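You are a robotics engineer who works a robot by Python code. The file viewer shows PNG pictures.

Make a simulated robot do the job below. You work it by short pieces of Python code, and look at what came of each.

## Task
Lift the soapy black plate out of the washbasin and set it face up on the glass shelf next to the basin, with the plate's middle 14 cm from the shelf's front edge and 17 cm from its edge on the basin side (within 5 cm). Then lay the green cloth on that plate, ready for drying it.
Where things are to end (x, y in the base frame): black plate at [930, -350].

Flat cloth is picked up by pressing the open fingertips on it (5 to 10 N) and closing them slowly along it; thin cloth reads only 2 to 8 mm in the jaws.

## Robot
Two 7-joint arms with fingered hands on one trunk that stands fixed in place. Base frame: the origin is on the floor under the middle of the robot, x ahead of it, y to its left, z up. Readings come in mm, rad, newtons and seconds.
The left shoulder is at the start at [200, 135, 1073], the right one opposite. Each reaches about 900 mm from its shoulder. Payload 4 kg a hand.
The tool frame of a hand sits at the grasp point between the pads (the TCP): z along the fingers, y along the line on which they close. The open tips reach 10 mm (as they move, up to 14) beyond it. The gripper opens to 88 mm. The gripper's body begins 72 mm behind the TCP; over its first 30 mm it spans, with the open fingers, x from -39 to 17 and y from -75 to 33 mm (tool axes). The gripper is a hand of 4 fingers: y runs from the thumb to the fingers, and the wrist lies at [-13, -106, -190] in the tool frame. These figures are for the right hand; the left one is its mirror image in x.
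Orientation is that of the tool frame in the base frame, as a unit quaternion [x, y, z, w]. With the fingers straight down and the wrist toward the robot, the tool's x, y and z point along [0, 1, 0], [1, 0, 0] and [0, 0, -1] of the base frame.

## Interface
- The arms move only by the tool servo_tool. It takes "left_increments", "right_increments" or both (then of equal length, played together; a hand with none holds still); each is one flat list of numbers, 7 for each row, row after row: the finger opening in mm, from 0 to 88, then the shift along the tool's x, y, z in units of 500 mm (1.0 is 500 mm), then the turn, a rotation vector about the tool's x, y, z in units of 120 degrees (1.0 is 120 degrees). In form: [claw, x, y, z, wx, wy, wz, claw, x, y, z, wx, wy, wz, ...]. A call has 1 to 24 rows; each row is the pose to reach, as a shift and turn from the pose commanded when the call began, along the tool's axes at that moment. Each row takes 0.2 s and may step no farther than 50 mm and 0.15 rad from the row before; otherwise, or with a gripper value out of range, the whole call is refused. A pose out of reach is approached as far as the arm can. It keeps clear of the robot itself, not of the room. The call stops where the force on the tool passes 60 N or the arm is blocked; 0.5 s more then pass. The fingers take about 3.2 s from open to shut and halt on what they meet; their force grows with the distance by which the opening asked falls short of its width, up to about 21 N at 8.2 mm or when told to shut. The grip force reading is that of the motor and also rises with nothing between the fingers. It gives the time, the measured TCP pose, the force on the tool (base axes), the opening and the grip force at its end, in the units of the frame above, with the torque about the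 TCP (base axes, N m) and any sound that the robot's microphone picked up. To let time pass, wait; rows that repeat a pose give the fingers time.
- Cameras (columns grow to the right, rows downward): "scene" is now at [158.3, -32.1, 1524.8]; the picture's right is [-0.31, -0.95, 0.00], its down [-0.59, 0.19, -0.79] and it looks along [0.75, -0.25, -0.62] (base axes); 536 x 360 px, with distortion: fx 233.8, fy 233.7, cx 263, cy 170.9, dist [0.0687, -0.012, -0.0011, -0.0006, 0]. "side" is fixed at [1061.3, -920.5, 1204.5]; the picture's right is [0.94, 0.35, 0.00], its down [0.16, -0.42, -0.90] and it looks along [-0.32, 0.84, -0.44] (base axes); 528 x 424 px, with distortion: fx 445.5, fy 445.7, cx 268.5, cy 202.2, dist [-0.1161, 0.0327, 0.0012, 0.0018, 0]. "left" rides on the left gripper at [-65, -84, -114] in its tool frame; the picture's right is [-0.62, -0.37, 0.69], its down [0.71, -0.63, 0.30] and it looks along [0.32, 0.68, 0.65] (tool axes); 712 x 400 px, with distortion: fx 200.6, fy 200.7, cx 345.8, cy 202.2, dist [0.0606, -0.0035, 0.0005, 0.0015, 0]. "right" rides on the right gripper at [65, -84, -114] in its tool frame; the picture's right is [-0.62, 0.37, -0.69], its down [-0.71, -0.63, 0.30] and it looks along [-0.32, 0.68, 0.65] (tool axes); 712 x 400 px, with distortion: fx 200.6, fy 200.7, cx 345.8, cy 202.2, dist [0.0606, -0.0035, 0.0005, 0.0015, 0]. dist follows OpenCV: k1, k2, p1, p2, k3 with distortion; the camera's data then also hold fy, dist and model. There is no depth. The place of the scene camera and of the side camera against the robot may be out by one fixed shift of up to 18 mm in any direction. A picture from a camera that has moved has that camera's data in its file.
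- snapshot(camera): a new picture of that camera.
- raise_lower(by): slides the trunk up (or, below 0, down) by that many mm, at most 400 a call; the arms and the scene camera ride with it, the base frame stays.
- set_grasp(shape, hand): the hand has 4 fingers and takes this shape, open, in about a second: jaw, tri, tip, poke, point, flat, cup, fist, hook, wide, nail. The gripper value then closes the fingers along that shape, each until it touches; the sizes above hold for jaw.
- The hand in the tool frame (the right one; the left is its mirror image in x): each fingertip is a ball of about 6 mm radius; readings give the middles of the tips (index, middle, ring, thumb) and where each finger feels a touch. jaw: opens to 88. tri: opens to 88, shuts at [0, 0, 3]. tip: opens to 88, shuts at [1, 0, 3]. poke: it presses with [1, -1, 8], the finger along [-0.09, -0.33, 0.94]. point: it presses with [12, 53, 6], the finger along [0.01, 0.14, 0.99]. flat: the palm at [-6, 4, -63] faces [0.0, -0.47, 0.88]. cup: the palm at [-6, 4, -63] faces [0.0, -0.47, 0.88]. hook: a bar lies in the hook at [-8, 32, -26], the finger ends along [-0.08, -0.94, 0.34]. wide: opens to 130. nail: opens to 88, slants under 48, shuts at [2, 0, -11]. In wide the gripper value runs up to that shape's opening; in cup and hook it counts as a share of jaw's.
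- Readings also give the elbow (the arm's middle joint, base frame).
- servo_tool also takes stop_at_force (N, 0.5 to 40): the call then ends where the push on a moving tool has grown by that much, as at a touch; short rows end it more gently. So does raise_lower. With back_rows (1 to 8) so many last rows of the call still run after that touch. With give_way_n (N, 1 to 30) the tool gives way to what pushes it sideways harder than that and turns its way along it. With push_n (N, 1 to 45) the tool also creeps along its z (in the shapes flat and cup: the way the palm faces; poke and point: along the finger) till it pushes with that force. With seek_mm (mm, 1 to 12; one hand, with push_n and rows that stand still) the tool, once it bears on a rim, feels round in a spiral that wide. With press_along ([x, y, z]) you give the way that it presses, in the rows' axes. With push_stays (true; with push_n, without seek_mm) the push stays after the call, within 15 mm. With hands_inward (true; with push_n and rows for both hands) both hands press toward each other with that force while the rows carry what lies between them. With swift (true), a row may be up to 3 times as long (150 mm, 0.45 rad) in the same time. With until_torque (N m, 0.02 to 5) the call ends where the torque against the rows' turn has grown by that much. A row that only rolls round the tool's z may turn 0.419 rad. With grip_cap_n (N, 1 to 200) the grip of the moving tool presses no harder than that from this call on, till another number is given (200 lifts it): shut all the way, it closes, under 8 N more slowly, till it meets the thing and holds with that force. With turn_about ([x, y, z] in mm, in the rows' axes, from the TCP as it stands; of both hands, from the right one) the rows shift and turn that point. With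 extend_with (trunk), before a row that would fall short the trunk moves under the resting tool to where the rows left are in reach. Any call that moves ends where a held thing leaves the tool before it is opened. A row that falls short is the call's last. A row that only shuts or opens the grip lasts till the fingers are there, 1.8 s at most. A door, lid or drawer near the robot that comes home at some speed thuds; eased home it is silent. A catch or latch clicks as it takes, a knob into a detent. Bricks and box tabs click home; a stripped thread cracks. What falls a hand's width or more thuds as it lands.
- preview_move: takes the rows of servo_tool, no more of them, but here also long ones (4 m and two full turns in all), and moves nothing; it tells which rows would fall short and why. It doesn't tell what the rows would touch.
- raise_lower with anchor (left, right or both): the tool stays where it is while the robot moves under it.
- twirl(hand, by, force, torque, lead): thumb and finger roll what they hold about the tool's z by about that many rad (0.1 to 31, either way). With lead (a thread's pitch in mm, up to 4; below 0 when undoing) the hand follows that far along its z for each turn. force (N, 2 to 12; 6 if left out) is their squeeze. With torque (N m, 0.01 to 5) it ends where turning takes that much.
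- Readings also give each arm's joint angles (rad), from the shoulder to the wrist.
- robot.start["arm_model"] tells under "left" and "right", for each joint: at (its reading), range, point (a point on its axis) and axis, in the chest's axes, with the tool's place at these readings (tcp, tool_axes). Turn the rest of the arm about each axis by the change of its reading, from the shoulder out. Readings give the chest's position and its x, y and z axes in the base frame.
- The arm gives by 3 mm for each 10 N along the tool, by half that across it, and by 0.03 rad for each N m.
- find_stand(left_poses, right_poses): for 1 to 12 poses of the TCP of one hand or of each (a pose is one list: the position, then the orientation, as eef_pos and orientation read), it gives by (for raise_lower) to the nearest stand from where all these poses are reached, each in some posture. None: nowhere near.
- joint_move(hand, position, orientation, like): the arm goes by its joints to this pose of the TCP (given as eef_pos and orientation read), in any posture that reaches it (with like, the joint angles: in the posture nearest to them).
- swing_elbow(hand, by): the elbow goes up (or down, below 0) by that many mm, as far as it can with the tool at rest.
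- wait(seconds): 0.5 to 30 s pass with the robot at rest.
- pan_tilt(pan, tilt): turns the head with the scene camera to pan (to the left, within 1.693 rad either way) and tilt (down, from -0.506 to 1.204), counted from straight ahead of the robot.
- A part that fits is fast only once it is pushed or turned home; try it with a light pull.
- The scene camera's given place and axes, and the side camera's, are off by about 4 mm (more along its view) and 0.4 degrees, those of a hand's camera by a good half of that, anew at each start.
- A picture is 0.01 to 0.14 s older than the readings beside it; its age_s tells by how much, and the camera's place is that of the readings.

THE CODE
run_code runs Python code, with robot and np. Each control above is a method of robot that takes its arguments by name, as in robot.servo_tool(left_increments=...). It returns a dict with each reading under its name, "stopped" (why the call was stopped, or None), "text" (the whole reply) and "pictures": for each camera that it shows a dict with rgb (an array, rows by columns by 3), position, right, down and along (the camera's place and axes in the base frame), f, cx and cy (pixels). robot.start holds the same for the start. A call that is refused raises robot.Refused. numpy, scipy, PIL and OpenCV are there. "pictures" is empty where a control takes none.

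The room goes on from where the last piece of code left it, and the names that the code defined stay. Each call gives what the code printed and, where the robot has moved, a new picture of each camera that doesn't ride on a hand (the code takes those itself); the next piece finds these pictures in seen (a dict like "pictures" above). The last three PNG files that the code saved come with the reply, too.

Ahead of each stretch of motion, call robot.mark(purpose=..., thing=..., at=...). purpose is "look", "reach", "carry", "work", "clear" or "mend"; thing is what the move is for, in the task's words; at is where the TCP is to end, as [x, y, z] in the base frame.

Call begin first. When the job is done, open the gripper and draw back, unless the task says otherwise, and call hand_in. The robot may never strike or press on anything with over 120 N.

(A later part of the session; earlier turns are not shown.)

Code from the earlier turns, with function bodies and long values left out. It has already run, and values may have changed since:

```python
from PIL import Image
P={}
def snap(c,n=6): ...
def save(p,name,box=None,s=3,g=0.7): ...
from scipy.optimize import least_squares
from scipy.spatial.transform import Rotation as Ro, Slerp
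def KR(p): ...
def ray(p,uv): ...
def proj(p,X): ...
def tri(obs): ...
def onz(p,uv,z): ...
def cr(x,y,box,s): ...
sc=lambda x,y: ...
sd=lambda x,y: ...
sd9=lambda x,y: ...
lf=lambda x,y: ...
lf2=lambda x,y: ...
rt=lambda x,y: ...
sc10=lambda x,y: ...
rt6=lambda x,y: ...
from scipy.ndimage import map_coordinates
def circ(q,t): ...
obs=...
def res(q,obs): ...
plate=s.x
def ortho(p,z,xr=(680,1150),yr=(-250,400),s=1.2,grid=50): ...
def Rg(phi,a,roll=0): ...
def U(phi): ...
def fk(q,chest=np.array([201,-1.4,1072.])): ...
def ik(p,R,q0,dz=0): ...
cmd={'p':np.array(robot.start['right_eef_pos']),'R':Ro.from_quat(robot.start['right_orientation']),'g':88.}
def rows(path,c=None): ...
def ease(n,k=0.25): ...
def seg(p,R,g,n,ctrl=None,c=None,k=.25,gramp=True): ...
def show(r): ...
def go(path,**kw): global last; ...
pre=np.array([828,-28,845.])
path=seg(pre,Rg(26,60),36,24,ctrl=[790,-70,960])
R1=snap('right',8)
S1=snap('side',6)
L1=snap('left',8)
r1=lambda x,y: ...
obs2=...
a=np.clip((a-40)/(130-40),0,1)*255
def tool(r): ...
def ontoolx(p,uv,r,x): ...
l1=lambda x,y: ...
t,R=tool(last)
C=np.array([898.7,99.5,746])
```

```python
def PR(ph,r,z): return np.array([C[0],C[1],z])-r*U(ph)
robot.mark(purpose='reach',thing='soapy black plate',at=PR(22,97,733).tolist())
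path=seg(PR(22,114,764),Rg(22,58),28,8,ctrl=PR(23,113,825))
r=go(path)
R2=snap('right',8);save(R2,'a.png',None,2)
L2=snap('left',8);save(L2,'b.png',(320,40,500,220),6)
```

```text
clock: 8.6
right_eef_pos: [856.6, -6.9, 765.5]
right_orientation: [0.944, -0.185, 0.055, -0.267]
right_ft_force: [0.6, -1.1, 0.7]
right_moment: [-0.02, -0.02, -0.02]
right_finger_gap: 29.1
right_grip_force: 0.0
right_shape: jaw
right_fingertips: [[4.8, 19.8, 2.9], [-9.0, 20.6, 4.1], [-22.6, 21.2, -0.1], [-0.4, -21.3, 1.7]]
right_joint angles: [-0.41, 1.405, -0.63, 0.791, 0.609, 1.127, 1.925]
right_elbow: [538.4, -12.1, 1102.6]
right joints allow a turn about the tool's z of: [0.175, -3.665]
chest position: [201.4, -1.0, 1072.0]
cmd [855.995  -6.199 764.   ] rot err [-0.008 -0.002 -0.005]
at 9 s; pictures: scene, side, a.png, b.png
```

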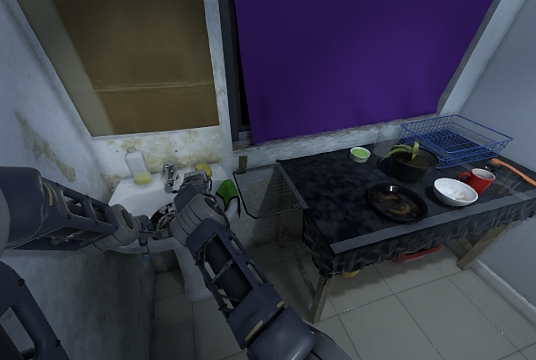

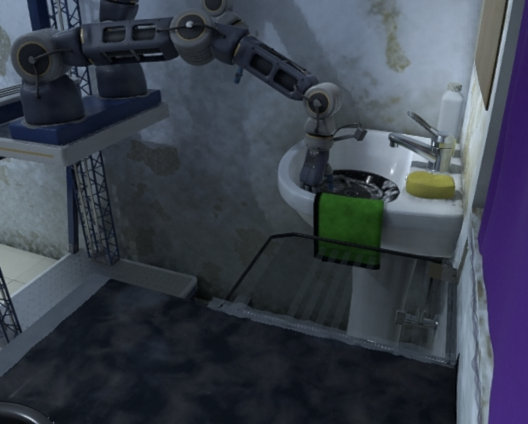

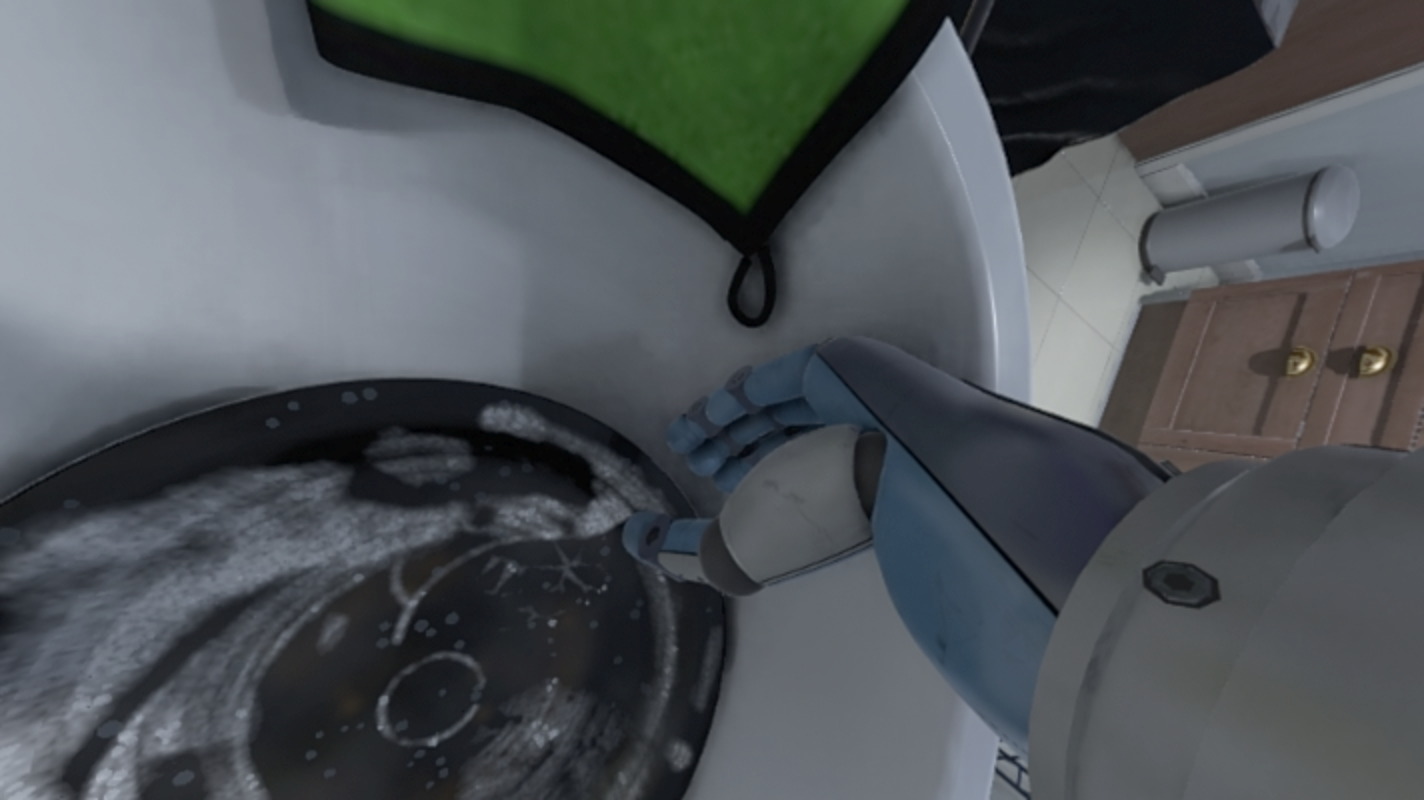

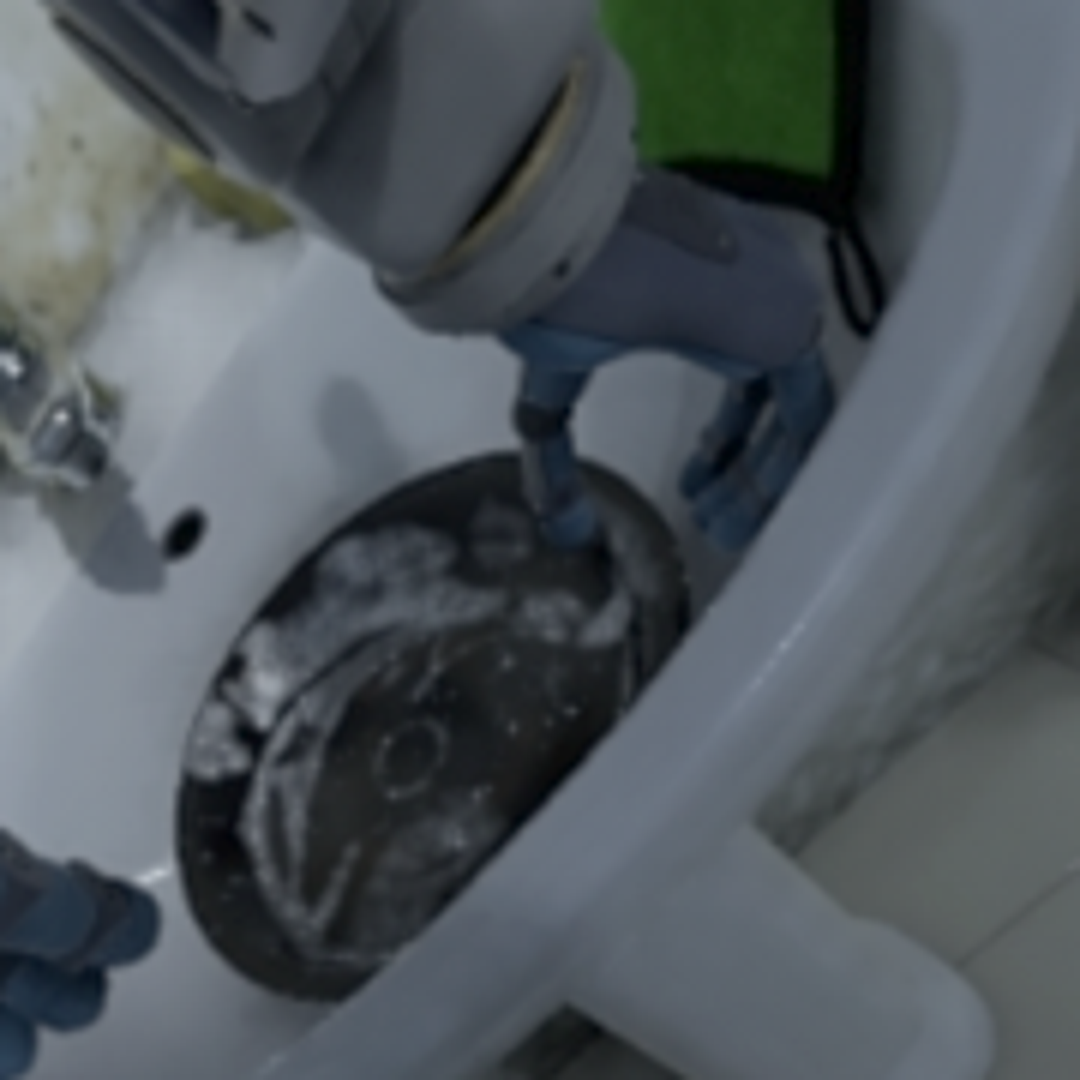

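```python
r2=lambda x,y:(R2,cr(x,y,(0,0),2))
for n,a,b in [('c',(390,645),(431,699)),('b1',(251,453),(272,423)),('b2',(266,439),(293,406)),('b3',(320,425),(370,394)),('b4',(307,428),(349,398)),('blob',(310,598),(334,631)),('star',(496,543),(567,569)),('dot',(589,675),(679,755)),('streak',(414,437),(486,419)),('edge',(535,502),(627,518)),('bub',(365,468),(420,452)),('loop',(620,352),(752,326)),('shadow',(252,238),(293,116)),('cl mid',(420,224),(515,108)),('cl back',(268,218),(322,56)),('shadow2',(442,310),(520,232))]:
    X,e=tri([r1(*a),r2(*b)]);print(n,X,np.linalg.norm((X-C)[:2]).round(1),e)
# plane sweep over the front right sector
def samp(p,X):
    u=proj(p,X);return map_coordinates(p['rgb'].astype(float).mean(2),[u[:,1],u[:,0]],order=1)
for r0 in range(60,118,5):
    best=[]
    rr,pp=np.meshgrid(np.arange(r0-5,r0+5.1,.7),np.radians(np.arange(-25,100,.5)))
    for z in np.arange(715,760,1.):
        X=np.c_[C[0]-rr.ravel()*np.sin(pp.ravel()),C[1]-rr.ravel()*np.cos(pp.ravel()),np.full(rr.size,z)]
        best.append((np.corrcoef(samp(R1,X),samp(R2,X))[0,1],z))
    print(r0,max(best))
```

```text
c [895.679 106.649 723.908] 7.8 [[0.1, -0.1], [-0.1, 0.1]]
b1 [942.57  -4.04 835.56] 112.5 [[-0.9, -0.2], [1.8, 0.5]]
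b2 [964.238   8.695 763.047] 112.0 [[-0.6, -0.2], [0.9, 0.4]]
b3 [955.043   1.602 747.58 ] 113.0 [[0.0, -0.0], [0.0, 0.0]]
b4 [964.045   8.164 727.504] 112.3 [[-0.0, -0.0], [0.0, 0.0]]
blob [935.968  87.489 722.53 ] 39.2 [[0.1, -0.1], [-0.2, 0.1]]
star [865.63   49.866 718.726] 59.6 [[-0.3, 0.6], [0.4, -0.7]]
dot [791.496 103.864 745.146] 107.3 [[0.0, -0.0], [-0.0, 0.0]]
streak [922.992  -1.62  735.921] 104.0 [[-0.0, -0.3], [0.0, 0.4]]
edge [856.28   16.436 738.673] 93.3 [[-0.0, 0.1], [0.0, -0.1]]
bub [937.766  19.752 727.231] 88.8 [[0.1, -1.1], [-0.2, 1.5]]
loop [844.544 -80.55  754.709] 188.0 [[-0.0, -0.0], [0.0, 0.0]]
shadow [1000.946  -65.378  741.774] 194.0 [[-0.4, -0.1], [0.6, 0.2]]
cl mid [950.989 -97.87  758.575] 204.2 [[-2.1, -1.3], [2.6, 2.5]]
cl back [982.941 -70.771 779.322] 190.0 [[-0.3, -0.1], [0.5, 0.2]]
shadow2 [935.049 -66.771 748.019] 170.2 [[-4.0, -2.5], [4.7, 4.2]]
60 (np.float64(0.9705250261133544), np.float64(725.0))
65 (np.float64(0.9754572715210514), np.float64(727.0))
70 (np.float64(0.9797309146609942), np.float64(726.0))
75 (np.float64(0.9792676899162207), np.float64(726.0))
80 (np.float64(0.9863786327535091), np.float64(726.0))
85 (np.float64(0.9613012158657296), np.float64(726.0))
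90 (np.float64(0.8894296072222726), np.float64(733.0))
95 (np.float64(0.7852736070991324), np.float64(737.0))
100 (np.float64(0.6473674473918527), np.float64(736.0))
105 (np.float64(0.7001389769455837), np.float64(748.0))
110 (np.float64(0.7368470006993594), np.float64(747.0))
115 (np.float64(0.8048389901244994), np.float64(749.0))
at 9 s; pictures: none, as the robot has not moved
```

```python
path=seg(PR(22,98,734.5),Rg(22,45),22,8,ctrl=PR(22,113,743))
r=go(path,stop_at_force=3)
R3=snap('right',4);save(R3,'a.png',(200,100,520,400),4)
L3=snap('left',4);save(L3,'b.png',(320,40,500,220),6)
def tips(r):
    t,R=tool(r);X=t+R.apply(r['right_fingertips']);return np.c_[X,np.linalg.norm((X-C)[:,:2],axis=1)]
print(tips(r))
```

```text
clock: 10.6
right_eef_pos: [857.9, 1.4, 743.1]
right_orientation: [0.918, -0.176, 0.067, -0.35]
right_ft_force: [3.5, 2.3, 2.1]
right_moment: [-0.1, 0.13, 0.0]
right_finger_gap: 22.0
right_grip_force: 0.1
right_shape: jaw
right_fingertips: [[5.2, 17.4, 2.5], [-9.5, 16.9, 3.2], [-21.8, 16.0, -0.4], [-0.2, -17.4, 3.1]]
right_touch: [-, -, [-28.0, 41.0, -31.3], -]
right_joint angles: [-0.356, 1.386, -0.51, 0.89, 0.712, 0.965, 1.778]
right_elbow: [544.0, -25.7, 1107.8]
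right joints allow a turn about the tool's z of: [0.349, -3.491]
chest position: [201.4, -0.9, 1072.0]
stopped in row 7 (right hand): the force on the tool changed by as much as was asked; the commanded pose now lies on the row's line, as far along as the tool got
cmd [857.9   1.4 743.1] rot err [0. 0. 0.]
[[858.543 -11.039 729.65  117.607]
 [845.196  -4.824 729.463 117.244]
 [833.13   -1.878 732.751 120.735]
 [863.28   15.454 752.37   91.204]]
at 11 s; pictures: scene, side, a.png, b.png
```

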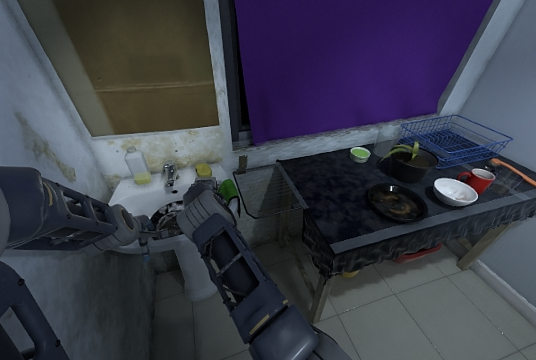

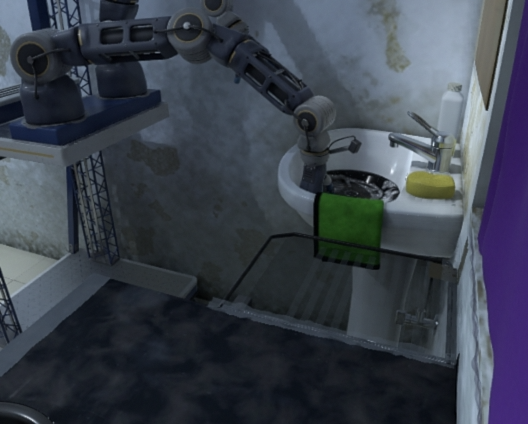

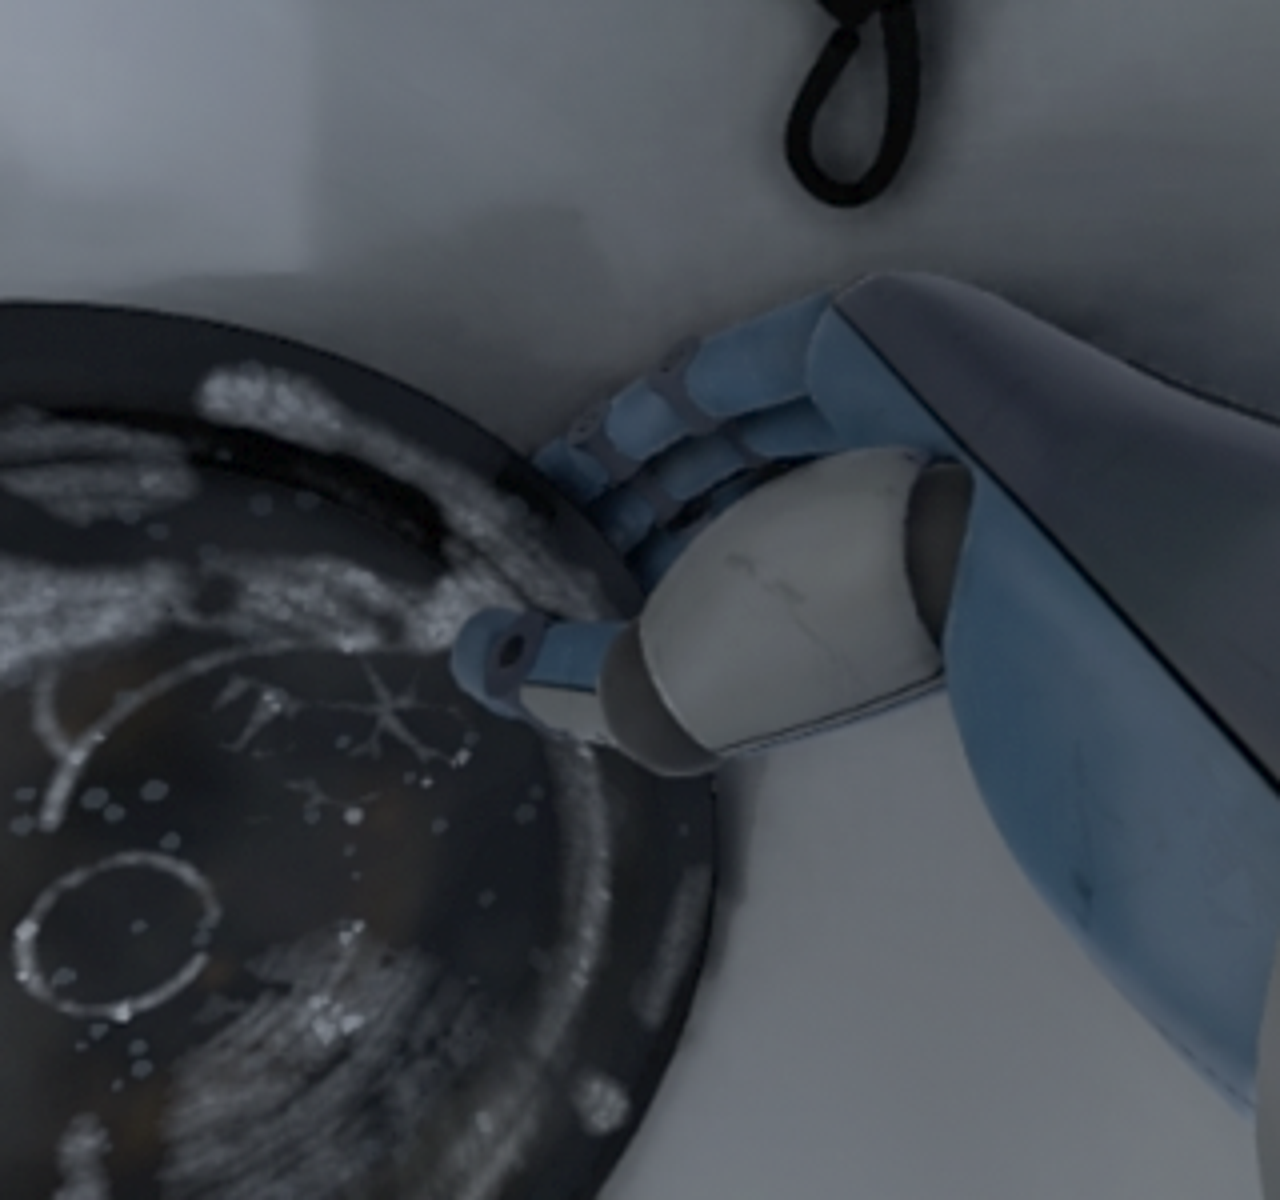

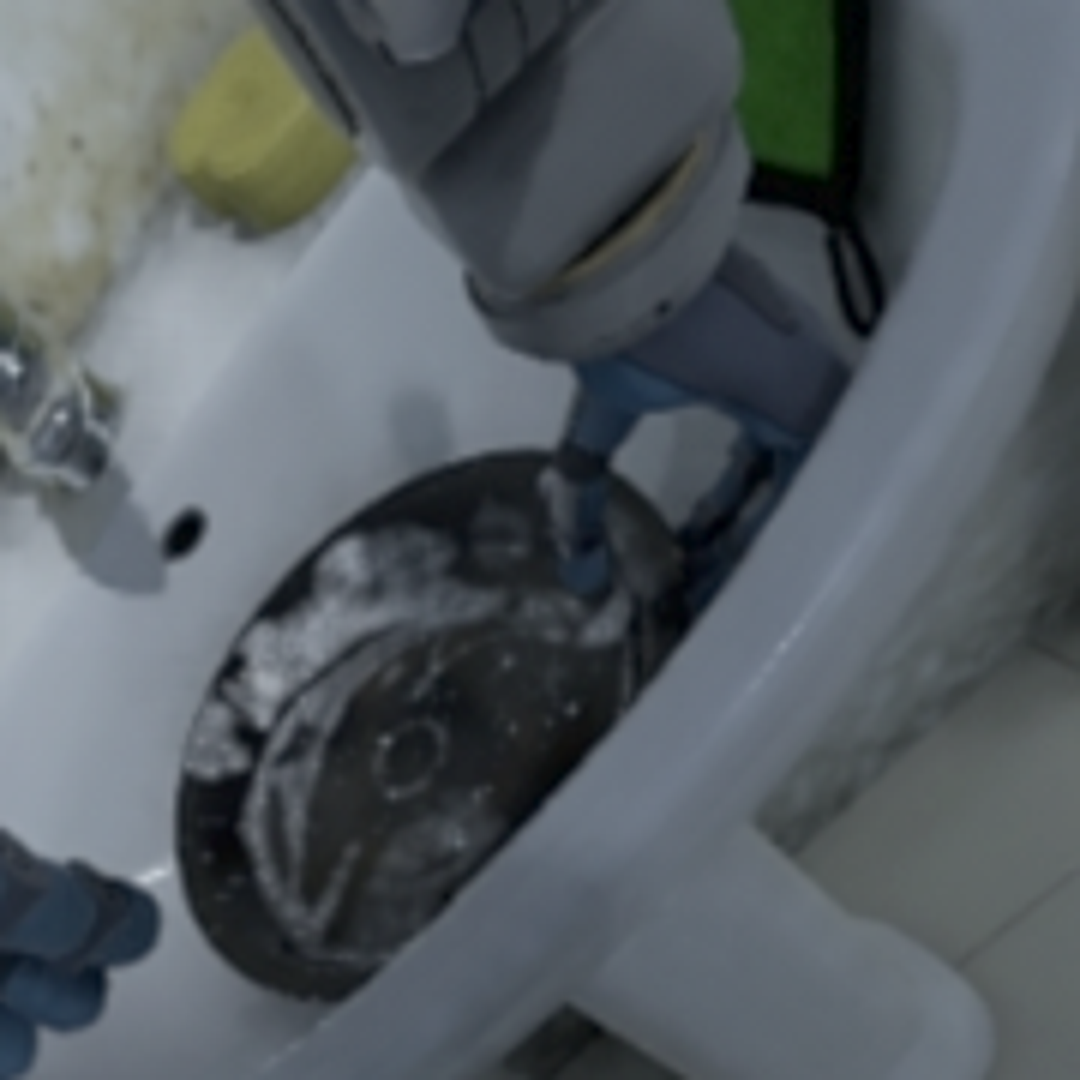

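```python
tg=PR(14,97,734.5)
path=seg(tg,Rg(14,46),18,5,ctrl=PR(17,103,741))
print(robot.preview_move(right_increments=rows(path))['text'])
robot.mark(purpose='reach',thing='soapy black plate',at=tg.tolist())
r=go(path,stop_at_force=3)
R3=snap('right',4);save(R3,'a.png',(200,100,520,400),4)
L3=snap('left',4);save(L3,'b.png',(320,40,500,220),6)
print(tips(r))
```

```text
every row is in reach
right fingertips at the last pose, as now bent (base frame): [[878.0, -7.0, 718.0], [865.0, -3.0, 718.0], [852.0, -1.0, 721.0], [879.0, 19.0, 743.0]]
clock: 11.5
right_eef_pos: [859.4, 1.8, 740.9]
right_orientation: [0.915, -0.175, 0.067, -0.356]
right_ft_force: [3.1, 0.6, 0.8]
right_moment: [0.0, 0.02, 0.06]
right_finger_gap: 20.0
right_grip_force: 0.1
right_shape: jaw
right_fingertips: [[5.0, 15.7, 2.4], [-9.5, 16.4, 2.7], [-22.9, 15.5, 0.1], [0.1, -16.7, 2.0]]
right_touch: [-, -, [-28.4, 40.5, -31.0], -]
right_joint angles: [-0.347, 1.388, -0.503, 0.885, 0.716, 0.965, 1.768]
right_elbow: [546.0, -27.2, 1107.1]
right joints allow a turn about the tool's z of: [0.349, -3.491]
chest position: [201.5, -1.0, 1072.0]
stopped in row 2 (right hand): the force on the tool changed by as much as was asked; the commanded pose now lies on the row's line, as far along as the tool got
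cmd [859.4   1.8 740.9] rot err [0. 0. 0.]
[[860.359  -9.287 728.514 115.346]
 [846.762  -4.238 727.849 116.013]
 [833.906  -0.32  730.401 119.006]
 [864.544  14.46  750.707  91.643]]
at 12 s; pictures: scene, side, a.png, b.png
```

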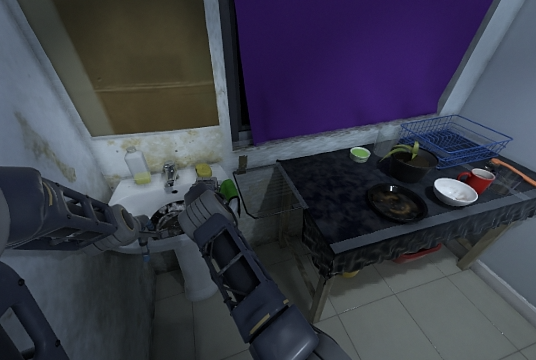

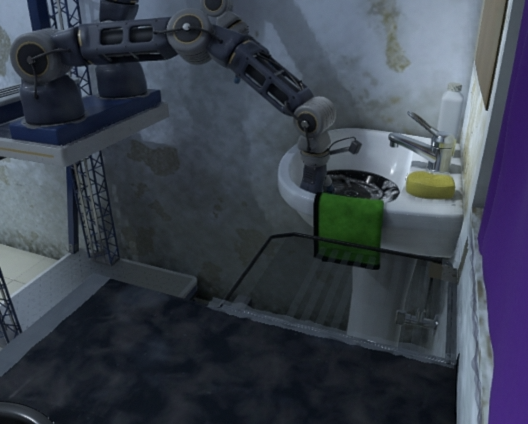

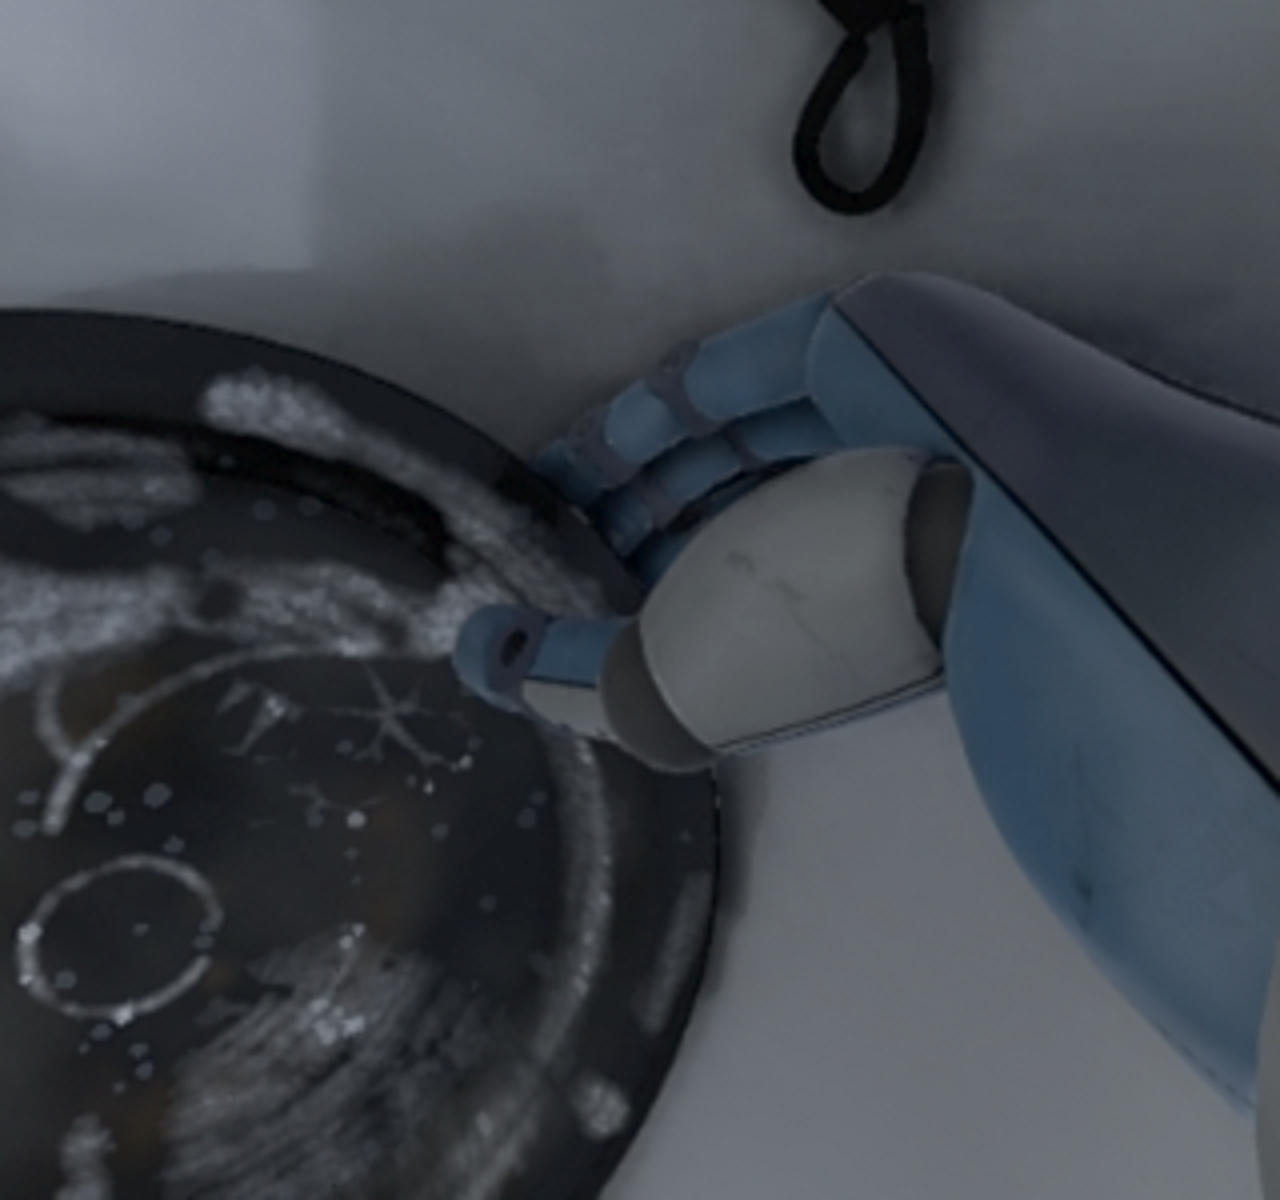

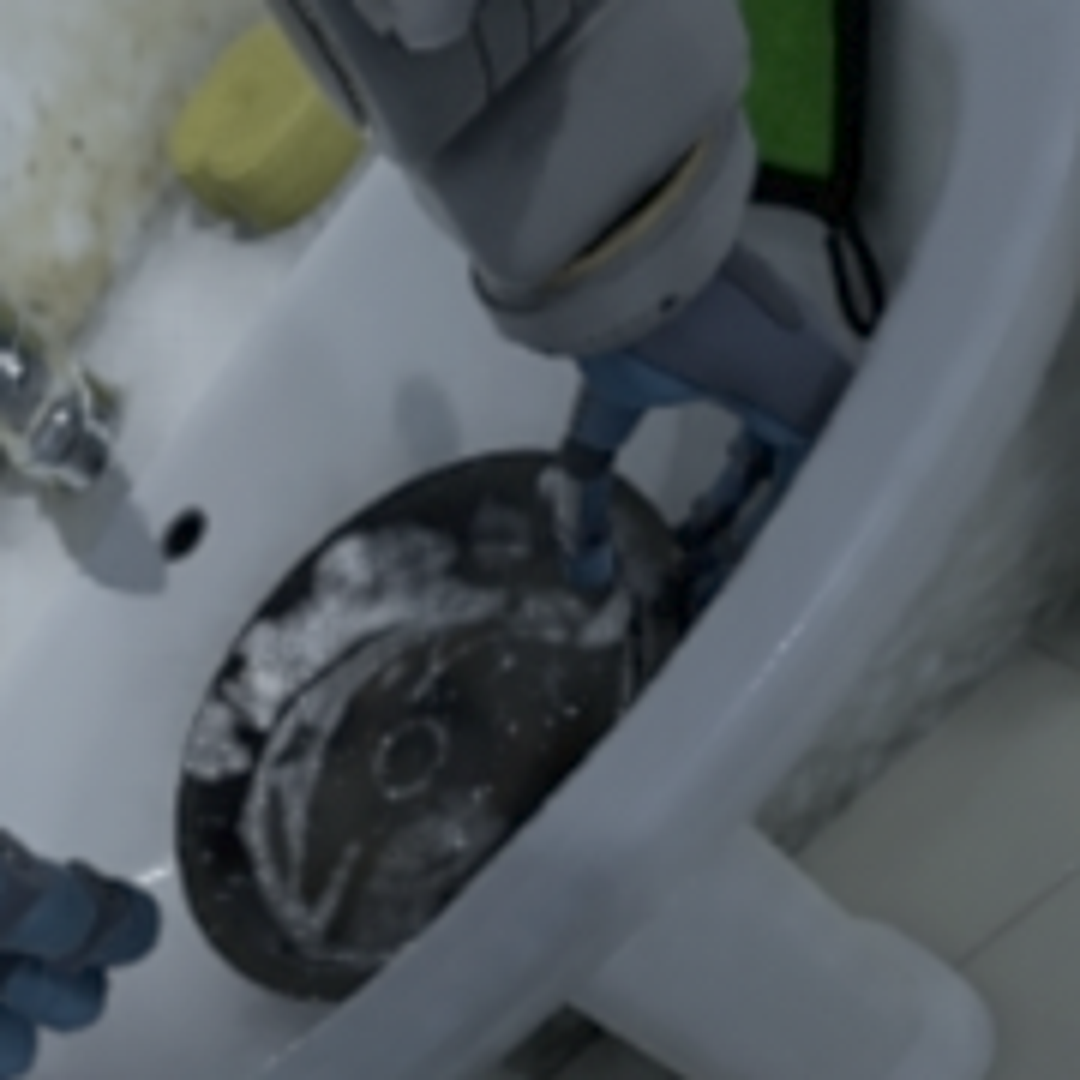

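```python
path=seg(tg,Rg(14,46),18,5,ctrl=PR(16,103,741),gramp=False)
r=go(path,stop_at_force=8)
R3=snap('right',4);save(R3,'a.png',(200,100,520,400),4)
L3=snap('left',4);save(L3,'b.png',(320,40,500,220),6)
print(tips(r))
```

```text
clock: 12.9
right_eef_pos: [874.7, 3.1, 734.0]
right_orientation: [0.919, -0.111, 0.044, -0.375]
right_ft_force: [0.6, -1.0, -0.6]
right_moment: [0.0, 0.0, -0.02]
right_finger_gap: 18.2
right_grip_force: 0.0
right_shape: jaw
right_fingertips: [[5.7, 14.5, 3.4], [-9.3, 15.4, 3.8], [-22.9, 15.5, 0.1], [0.2, -16.3, 3.0]]
right_joint angles: [-0.279, 1.475, -0.471, 0.689, 0.695, 1.04, 1.677]
right_elbow: [551.4, -50.5, 1072.7]
right joints allow a turn about the tool's z of: [0.175, -2.094]
chest position: [201.4, -1.1, 1072.0]
cmd [875.234   5.381 734.5  ] rot err [0.007 0.001 0.005]
[[878.315  -6.002 721.415 107.454]
 [863.654  -2.798 720.535 108.134]
 [849.817  -2.157 723.142 112.799]
 [878.176  16.403 743.256  85.594]]
at 13 s; pictures: scene, side, a.png, b.png
```

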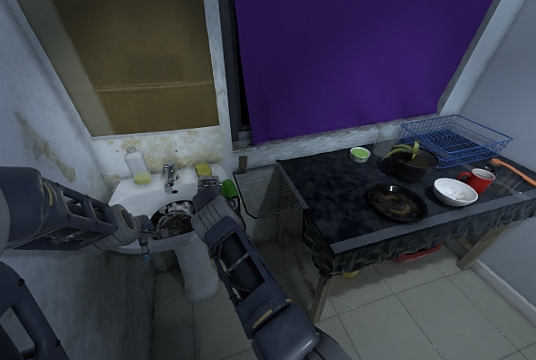

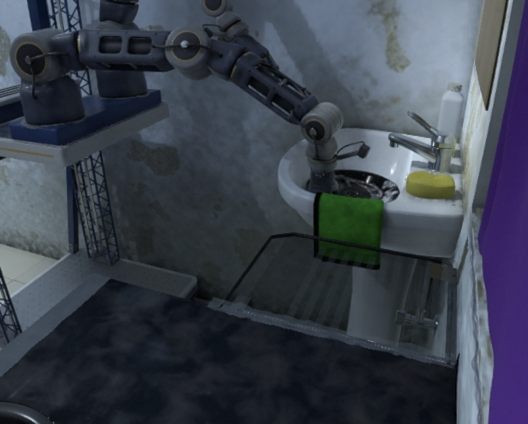

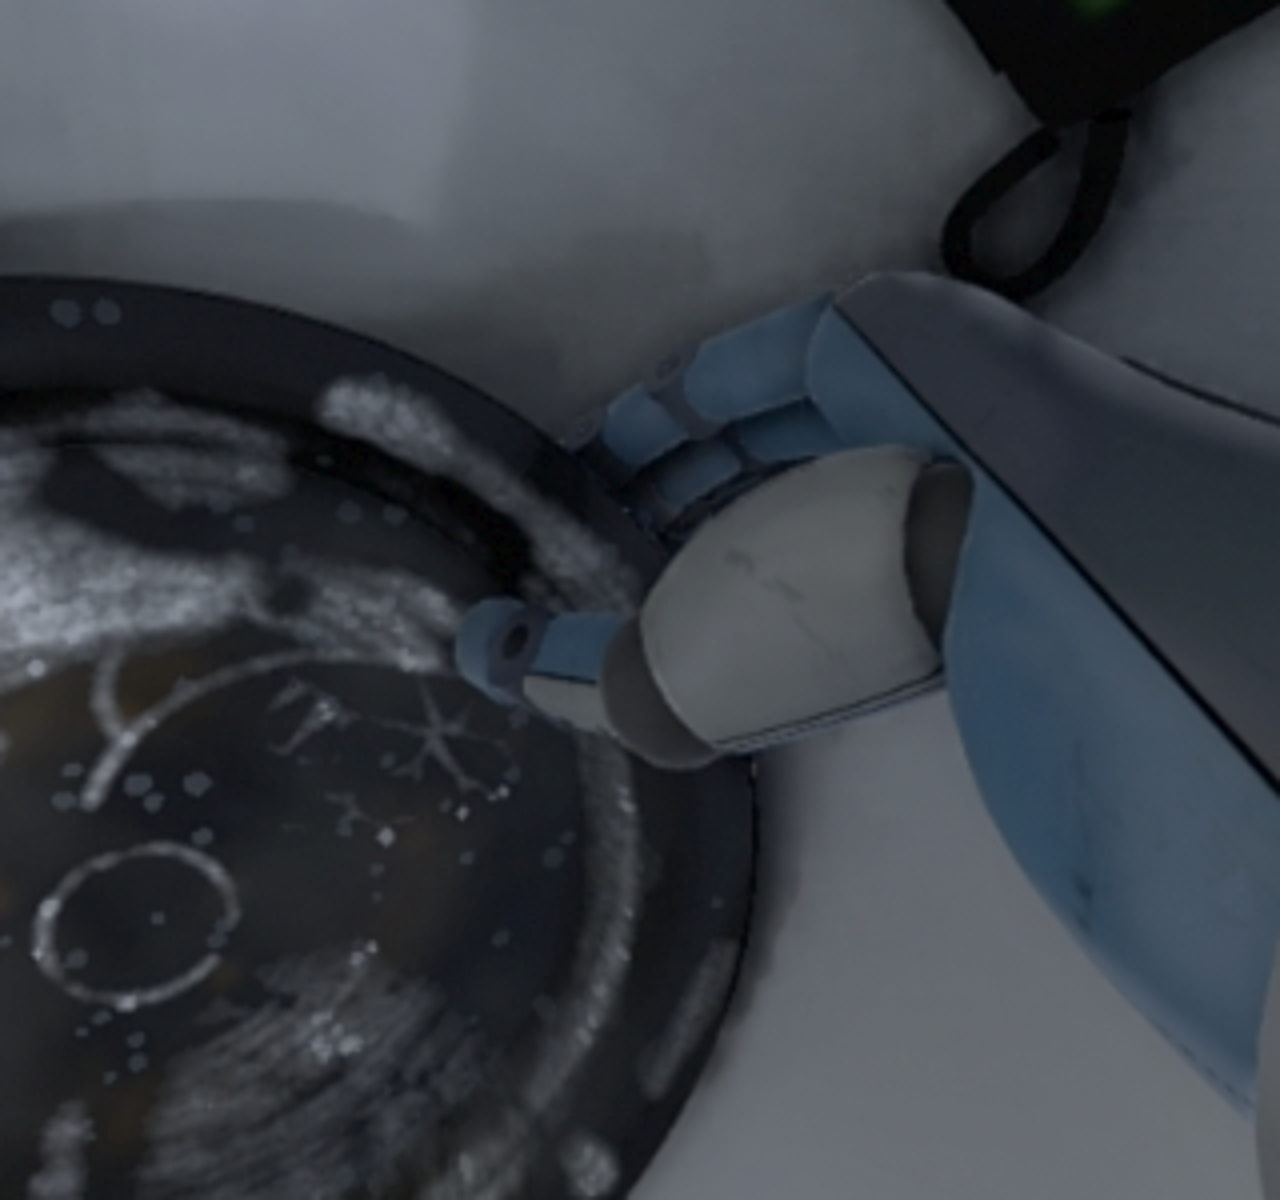

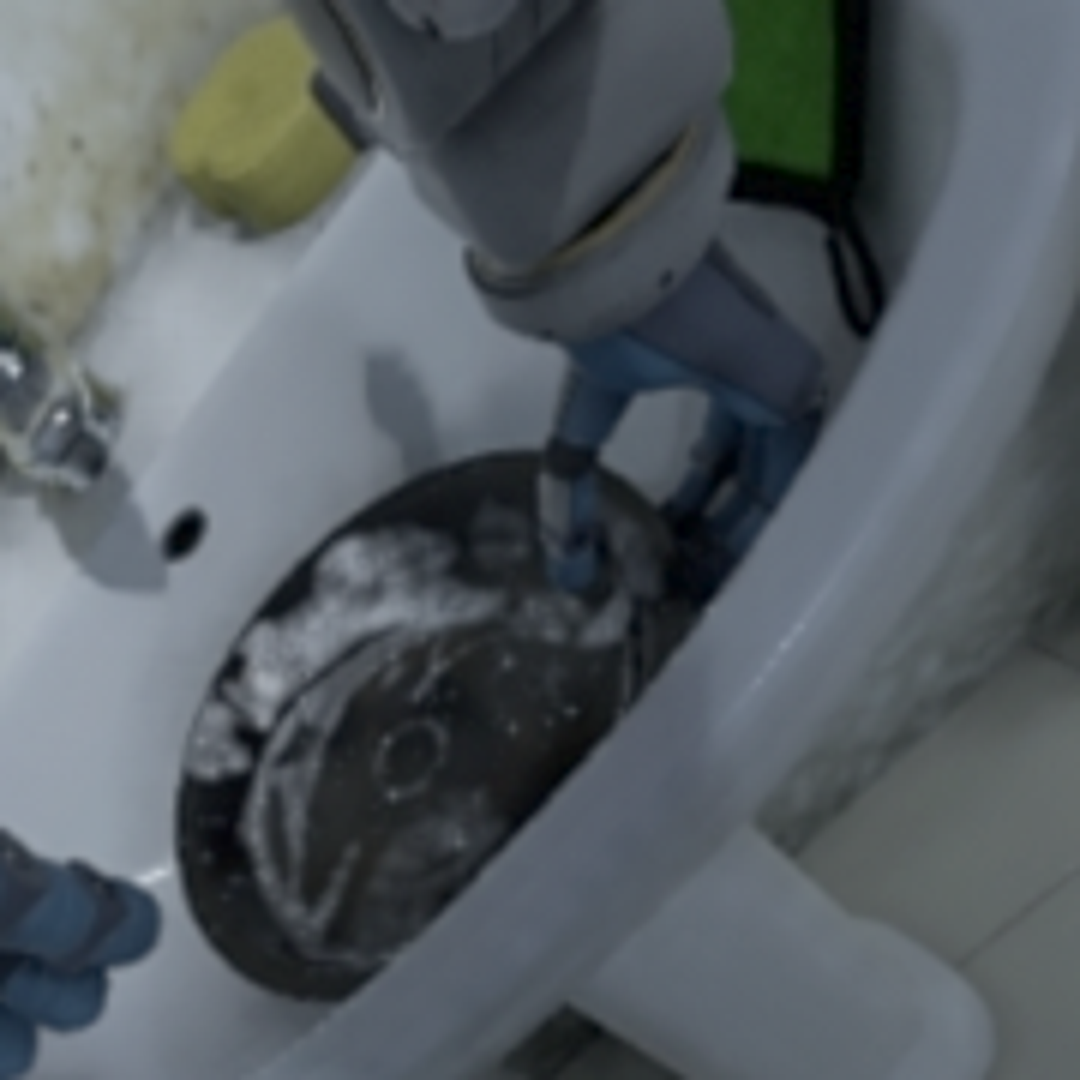

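```python
tg=PR(14,94.5,733.5)
path=[((cmd['p']+tg)/2,cmd['R'],13),(tg,cmd['R'],8),(tg,cmd['R'],0),(tg,cmd['R'],0),(tg,cmd['R'],0)]
r=go(path)
R4=snap('right',4);save(R4,'a.png',(200,100,520,400),4)
L4=snap('left',4);save(L4,'b.png',(320,40,500,220),6)
print(tips(r))
```

```text
clock: 14.6
right_eef_pos: [875.0, 6.7, 732.9]
right_orientation: [0.92, -0.109, 0.044, -0.375]
right_ft_force: [-1.6, -1.2, 0.0]
right_mean force: [-0.68, 0.02, -0.39]
right_moment: [-0.04, -0.08, 0.09]
right_finger_gap: 0.0
right_grip_force: 21.2
right_shape: jaw
right_fingertips: [[1.0, 3.8, 3.2], [-9.6, 4.9, 2.9], [-22.9, 2.4, 1.5], [-0.8, -5.1, 1.2]]
right_touch: [[0.0, 1.5, 3.1], [-9.6, 0.2, 3.9], [-23.6, -1.6, 0.5], [-0.9, -2.7, 2.6]]
right_joint angles: [-0.283, 1.48, -0.473, 0.681, 0.693, 1.04, 1.682]
right_elbow: [552.9, -51.4, 1074.9]
right joints allow a turn about the tool's z of: [0.175, -2.094]
chest position: [201.4, -1.1, 1072.0]
cmd [875.838   7.807 733.5  ] rot err [ 0.006 -0.001  0.009]
[[875.856   6.    727.955  96.25 ]
 [865.316   7.505 727.409  97.865]
 [852.574  11.395 730.168  99.449]
 [875.271  11.248 735.607  91.309]]
at 15 s; pictures: scene, side, a.png, b.png
```

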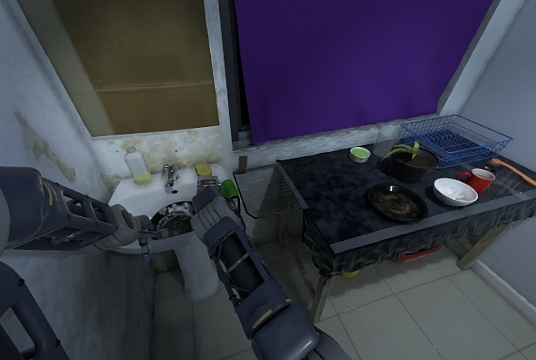

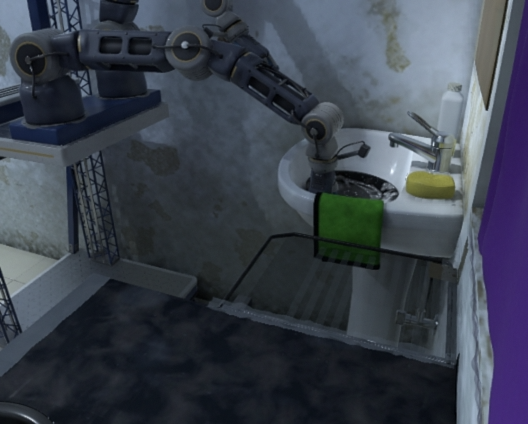

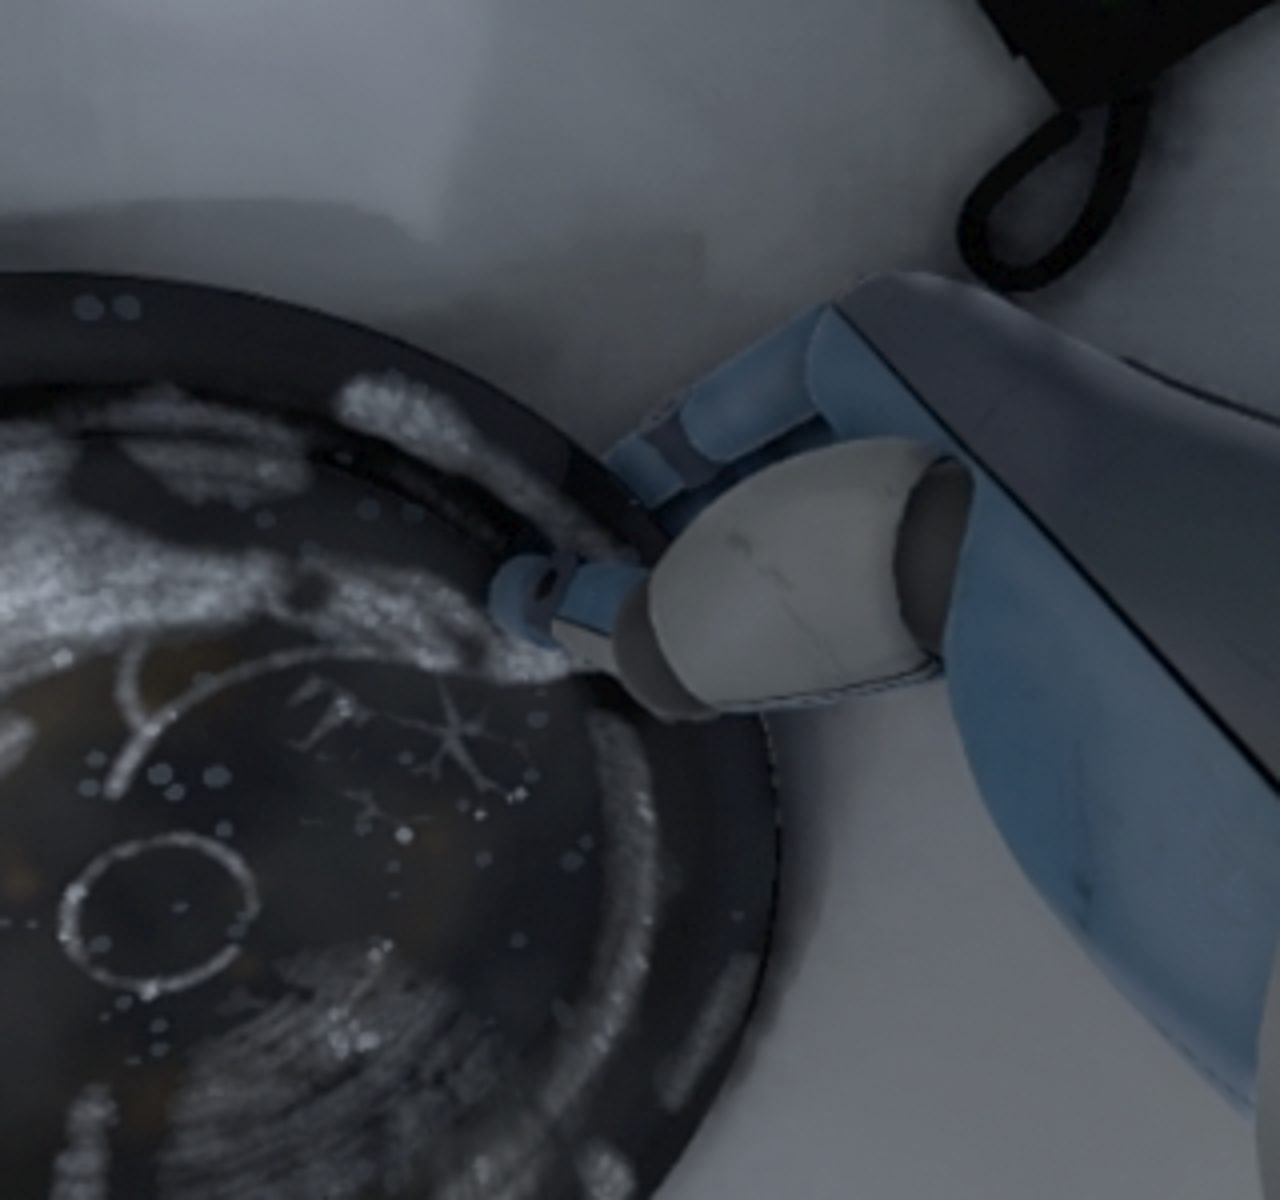

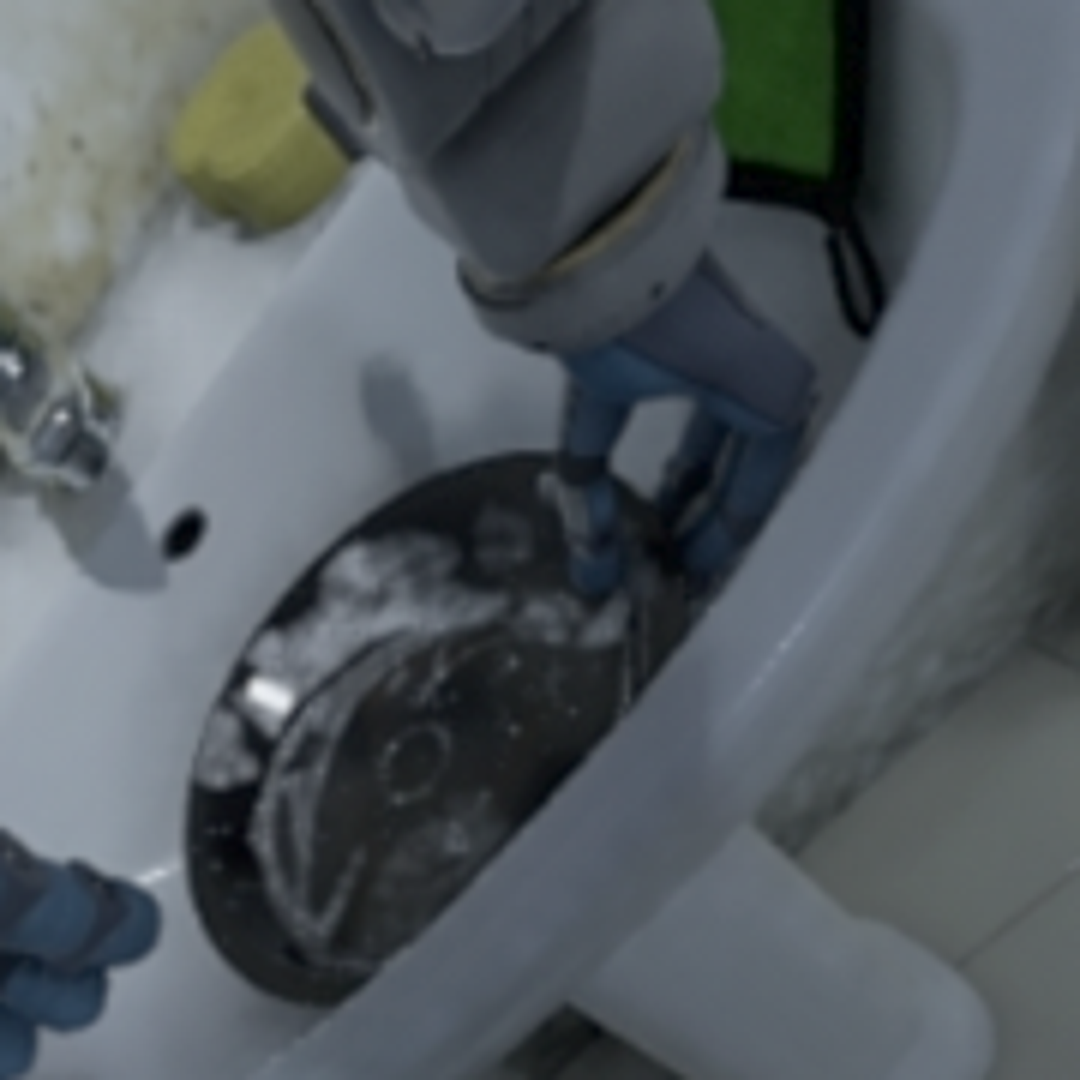

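```python
robot.mark(purpose='carry',thing='soapy black plate',at=[845,-390,765])
path=seg(PR(14,94.5,775),Rg(14,36),0,9)
r=go(path)
R5=snap('right',4);save(R5,'a.png',None,2)
L5=snap('left',6);save(L5,'b.png',(320,40,500,220),6)
S5=snap('side',6);save(S5,'c.png',(280,110,440,220),8)
print(tips(r))
```

```text
clock: 16.8
right_eef_pos: [875.7, 5.5, 774.8]
right_orientation: [0.884, -0.105, 0.055, -0.453]
right_ft_force: [-0.4, -0.1, -1.5]
right_moment: [-0.13, 0.05, 0.0]
right_finger_gap: 0.0
right_grip_force: 20.9
right_shape: jaw
right_fingertips: [[5.7, 5.0, 3.0], [-9.6, 5.5, 3.3], [-23.0, 0.1, 0.4], [1.2, -6.0, 2.0]]
right_touch: [[4.7, 1.6, 4.6], [-5.8, 1.4, 8.0], [-22.4, -4.3, 1.1], [1.1, -3.2, -0.9]]
right_joint angles: [-0.223, 1.344, -0.356, 0.866, 0.782, 0.972, 1.504]
right_elbow: [556.0, -67.1, 1122.9]
right joints allow a turn about the tool's z of: [0.349, -2.094]
chest position: [201.5, -1.1, 1072.0]
cmd [875.838   7.807 775.   ] rot err [ 0.004 -0.003  0.007]
[[881.138   3.686 769.001  97.41 ]
 [866.258   7.239 768.388  97.799]
 [853.409  11.171 774.437  99.264]
 [878.065  10.202 778.506  91.651]]
at 17 s; pictures: scene, side, a.png, b.png, c.png
```

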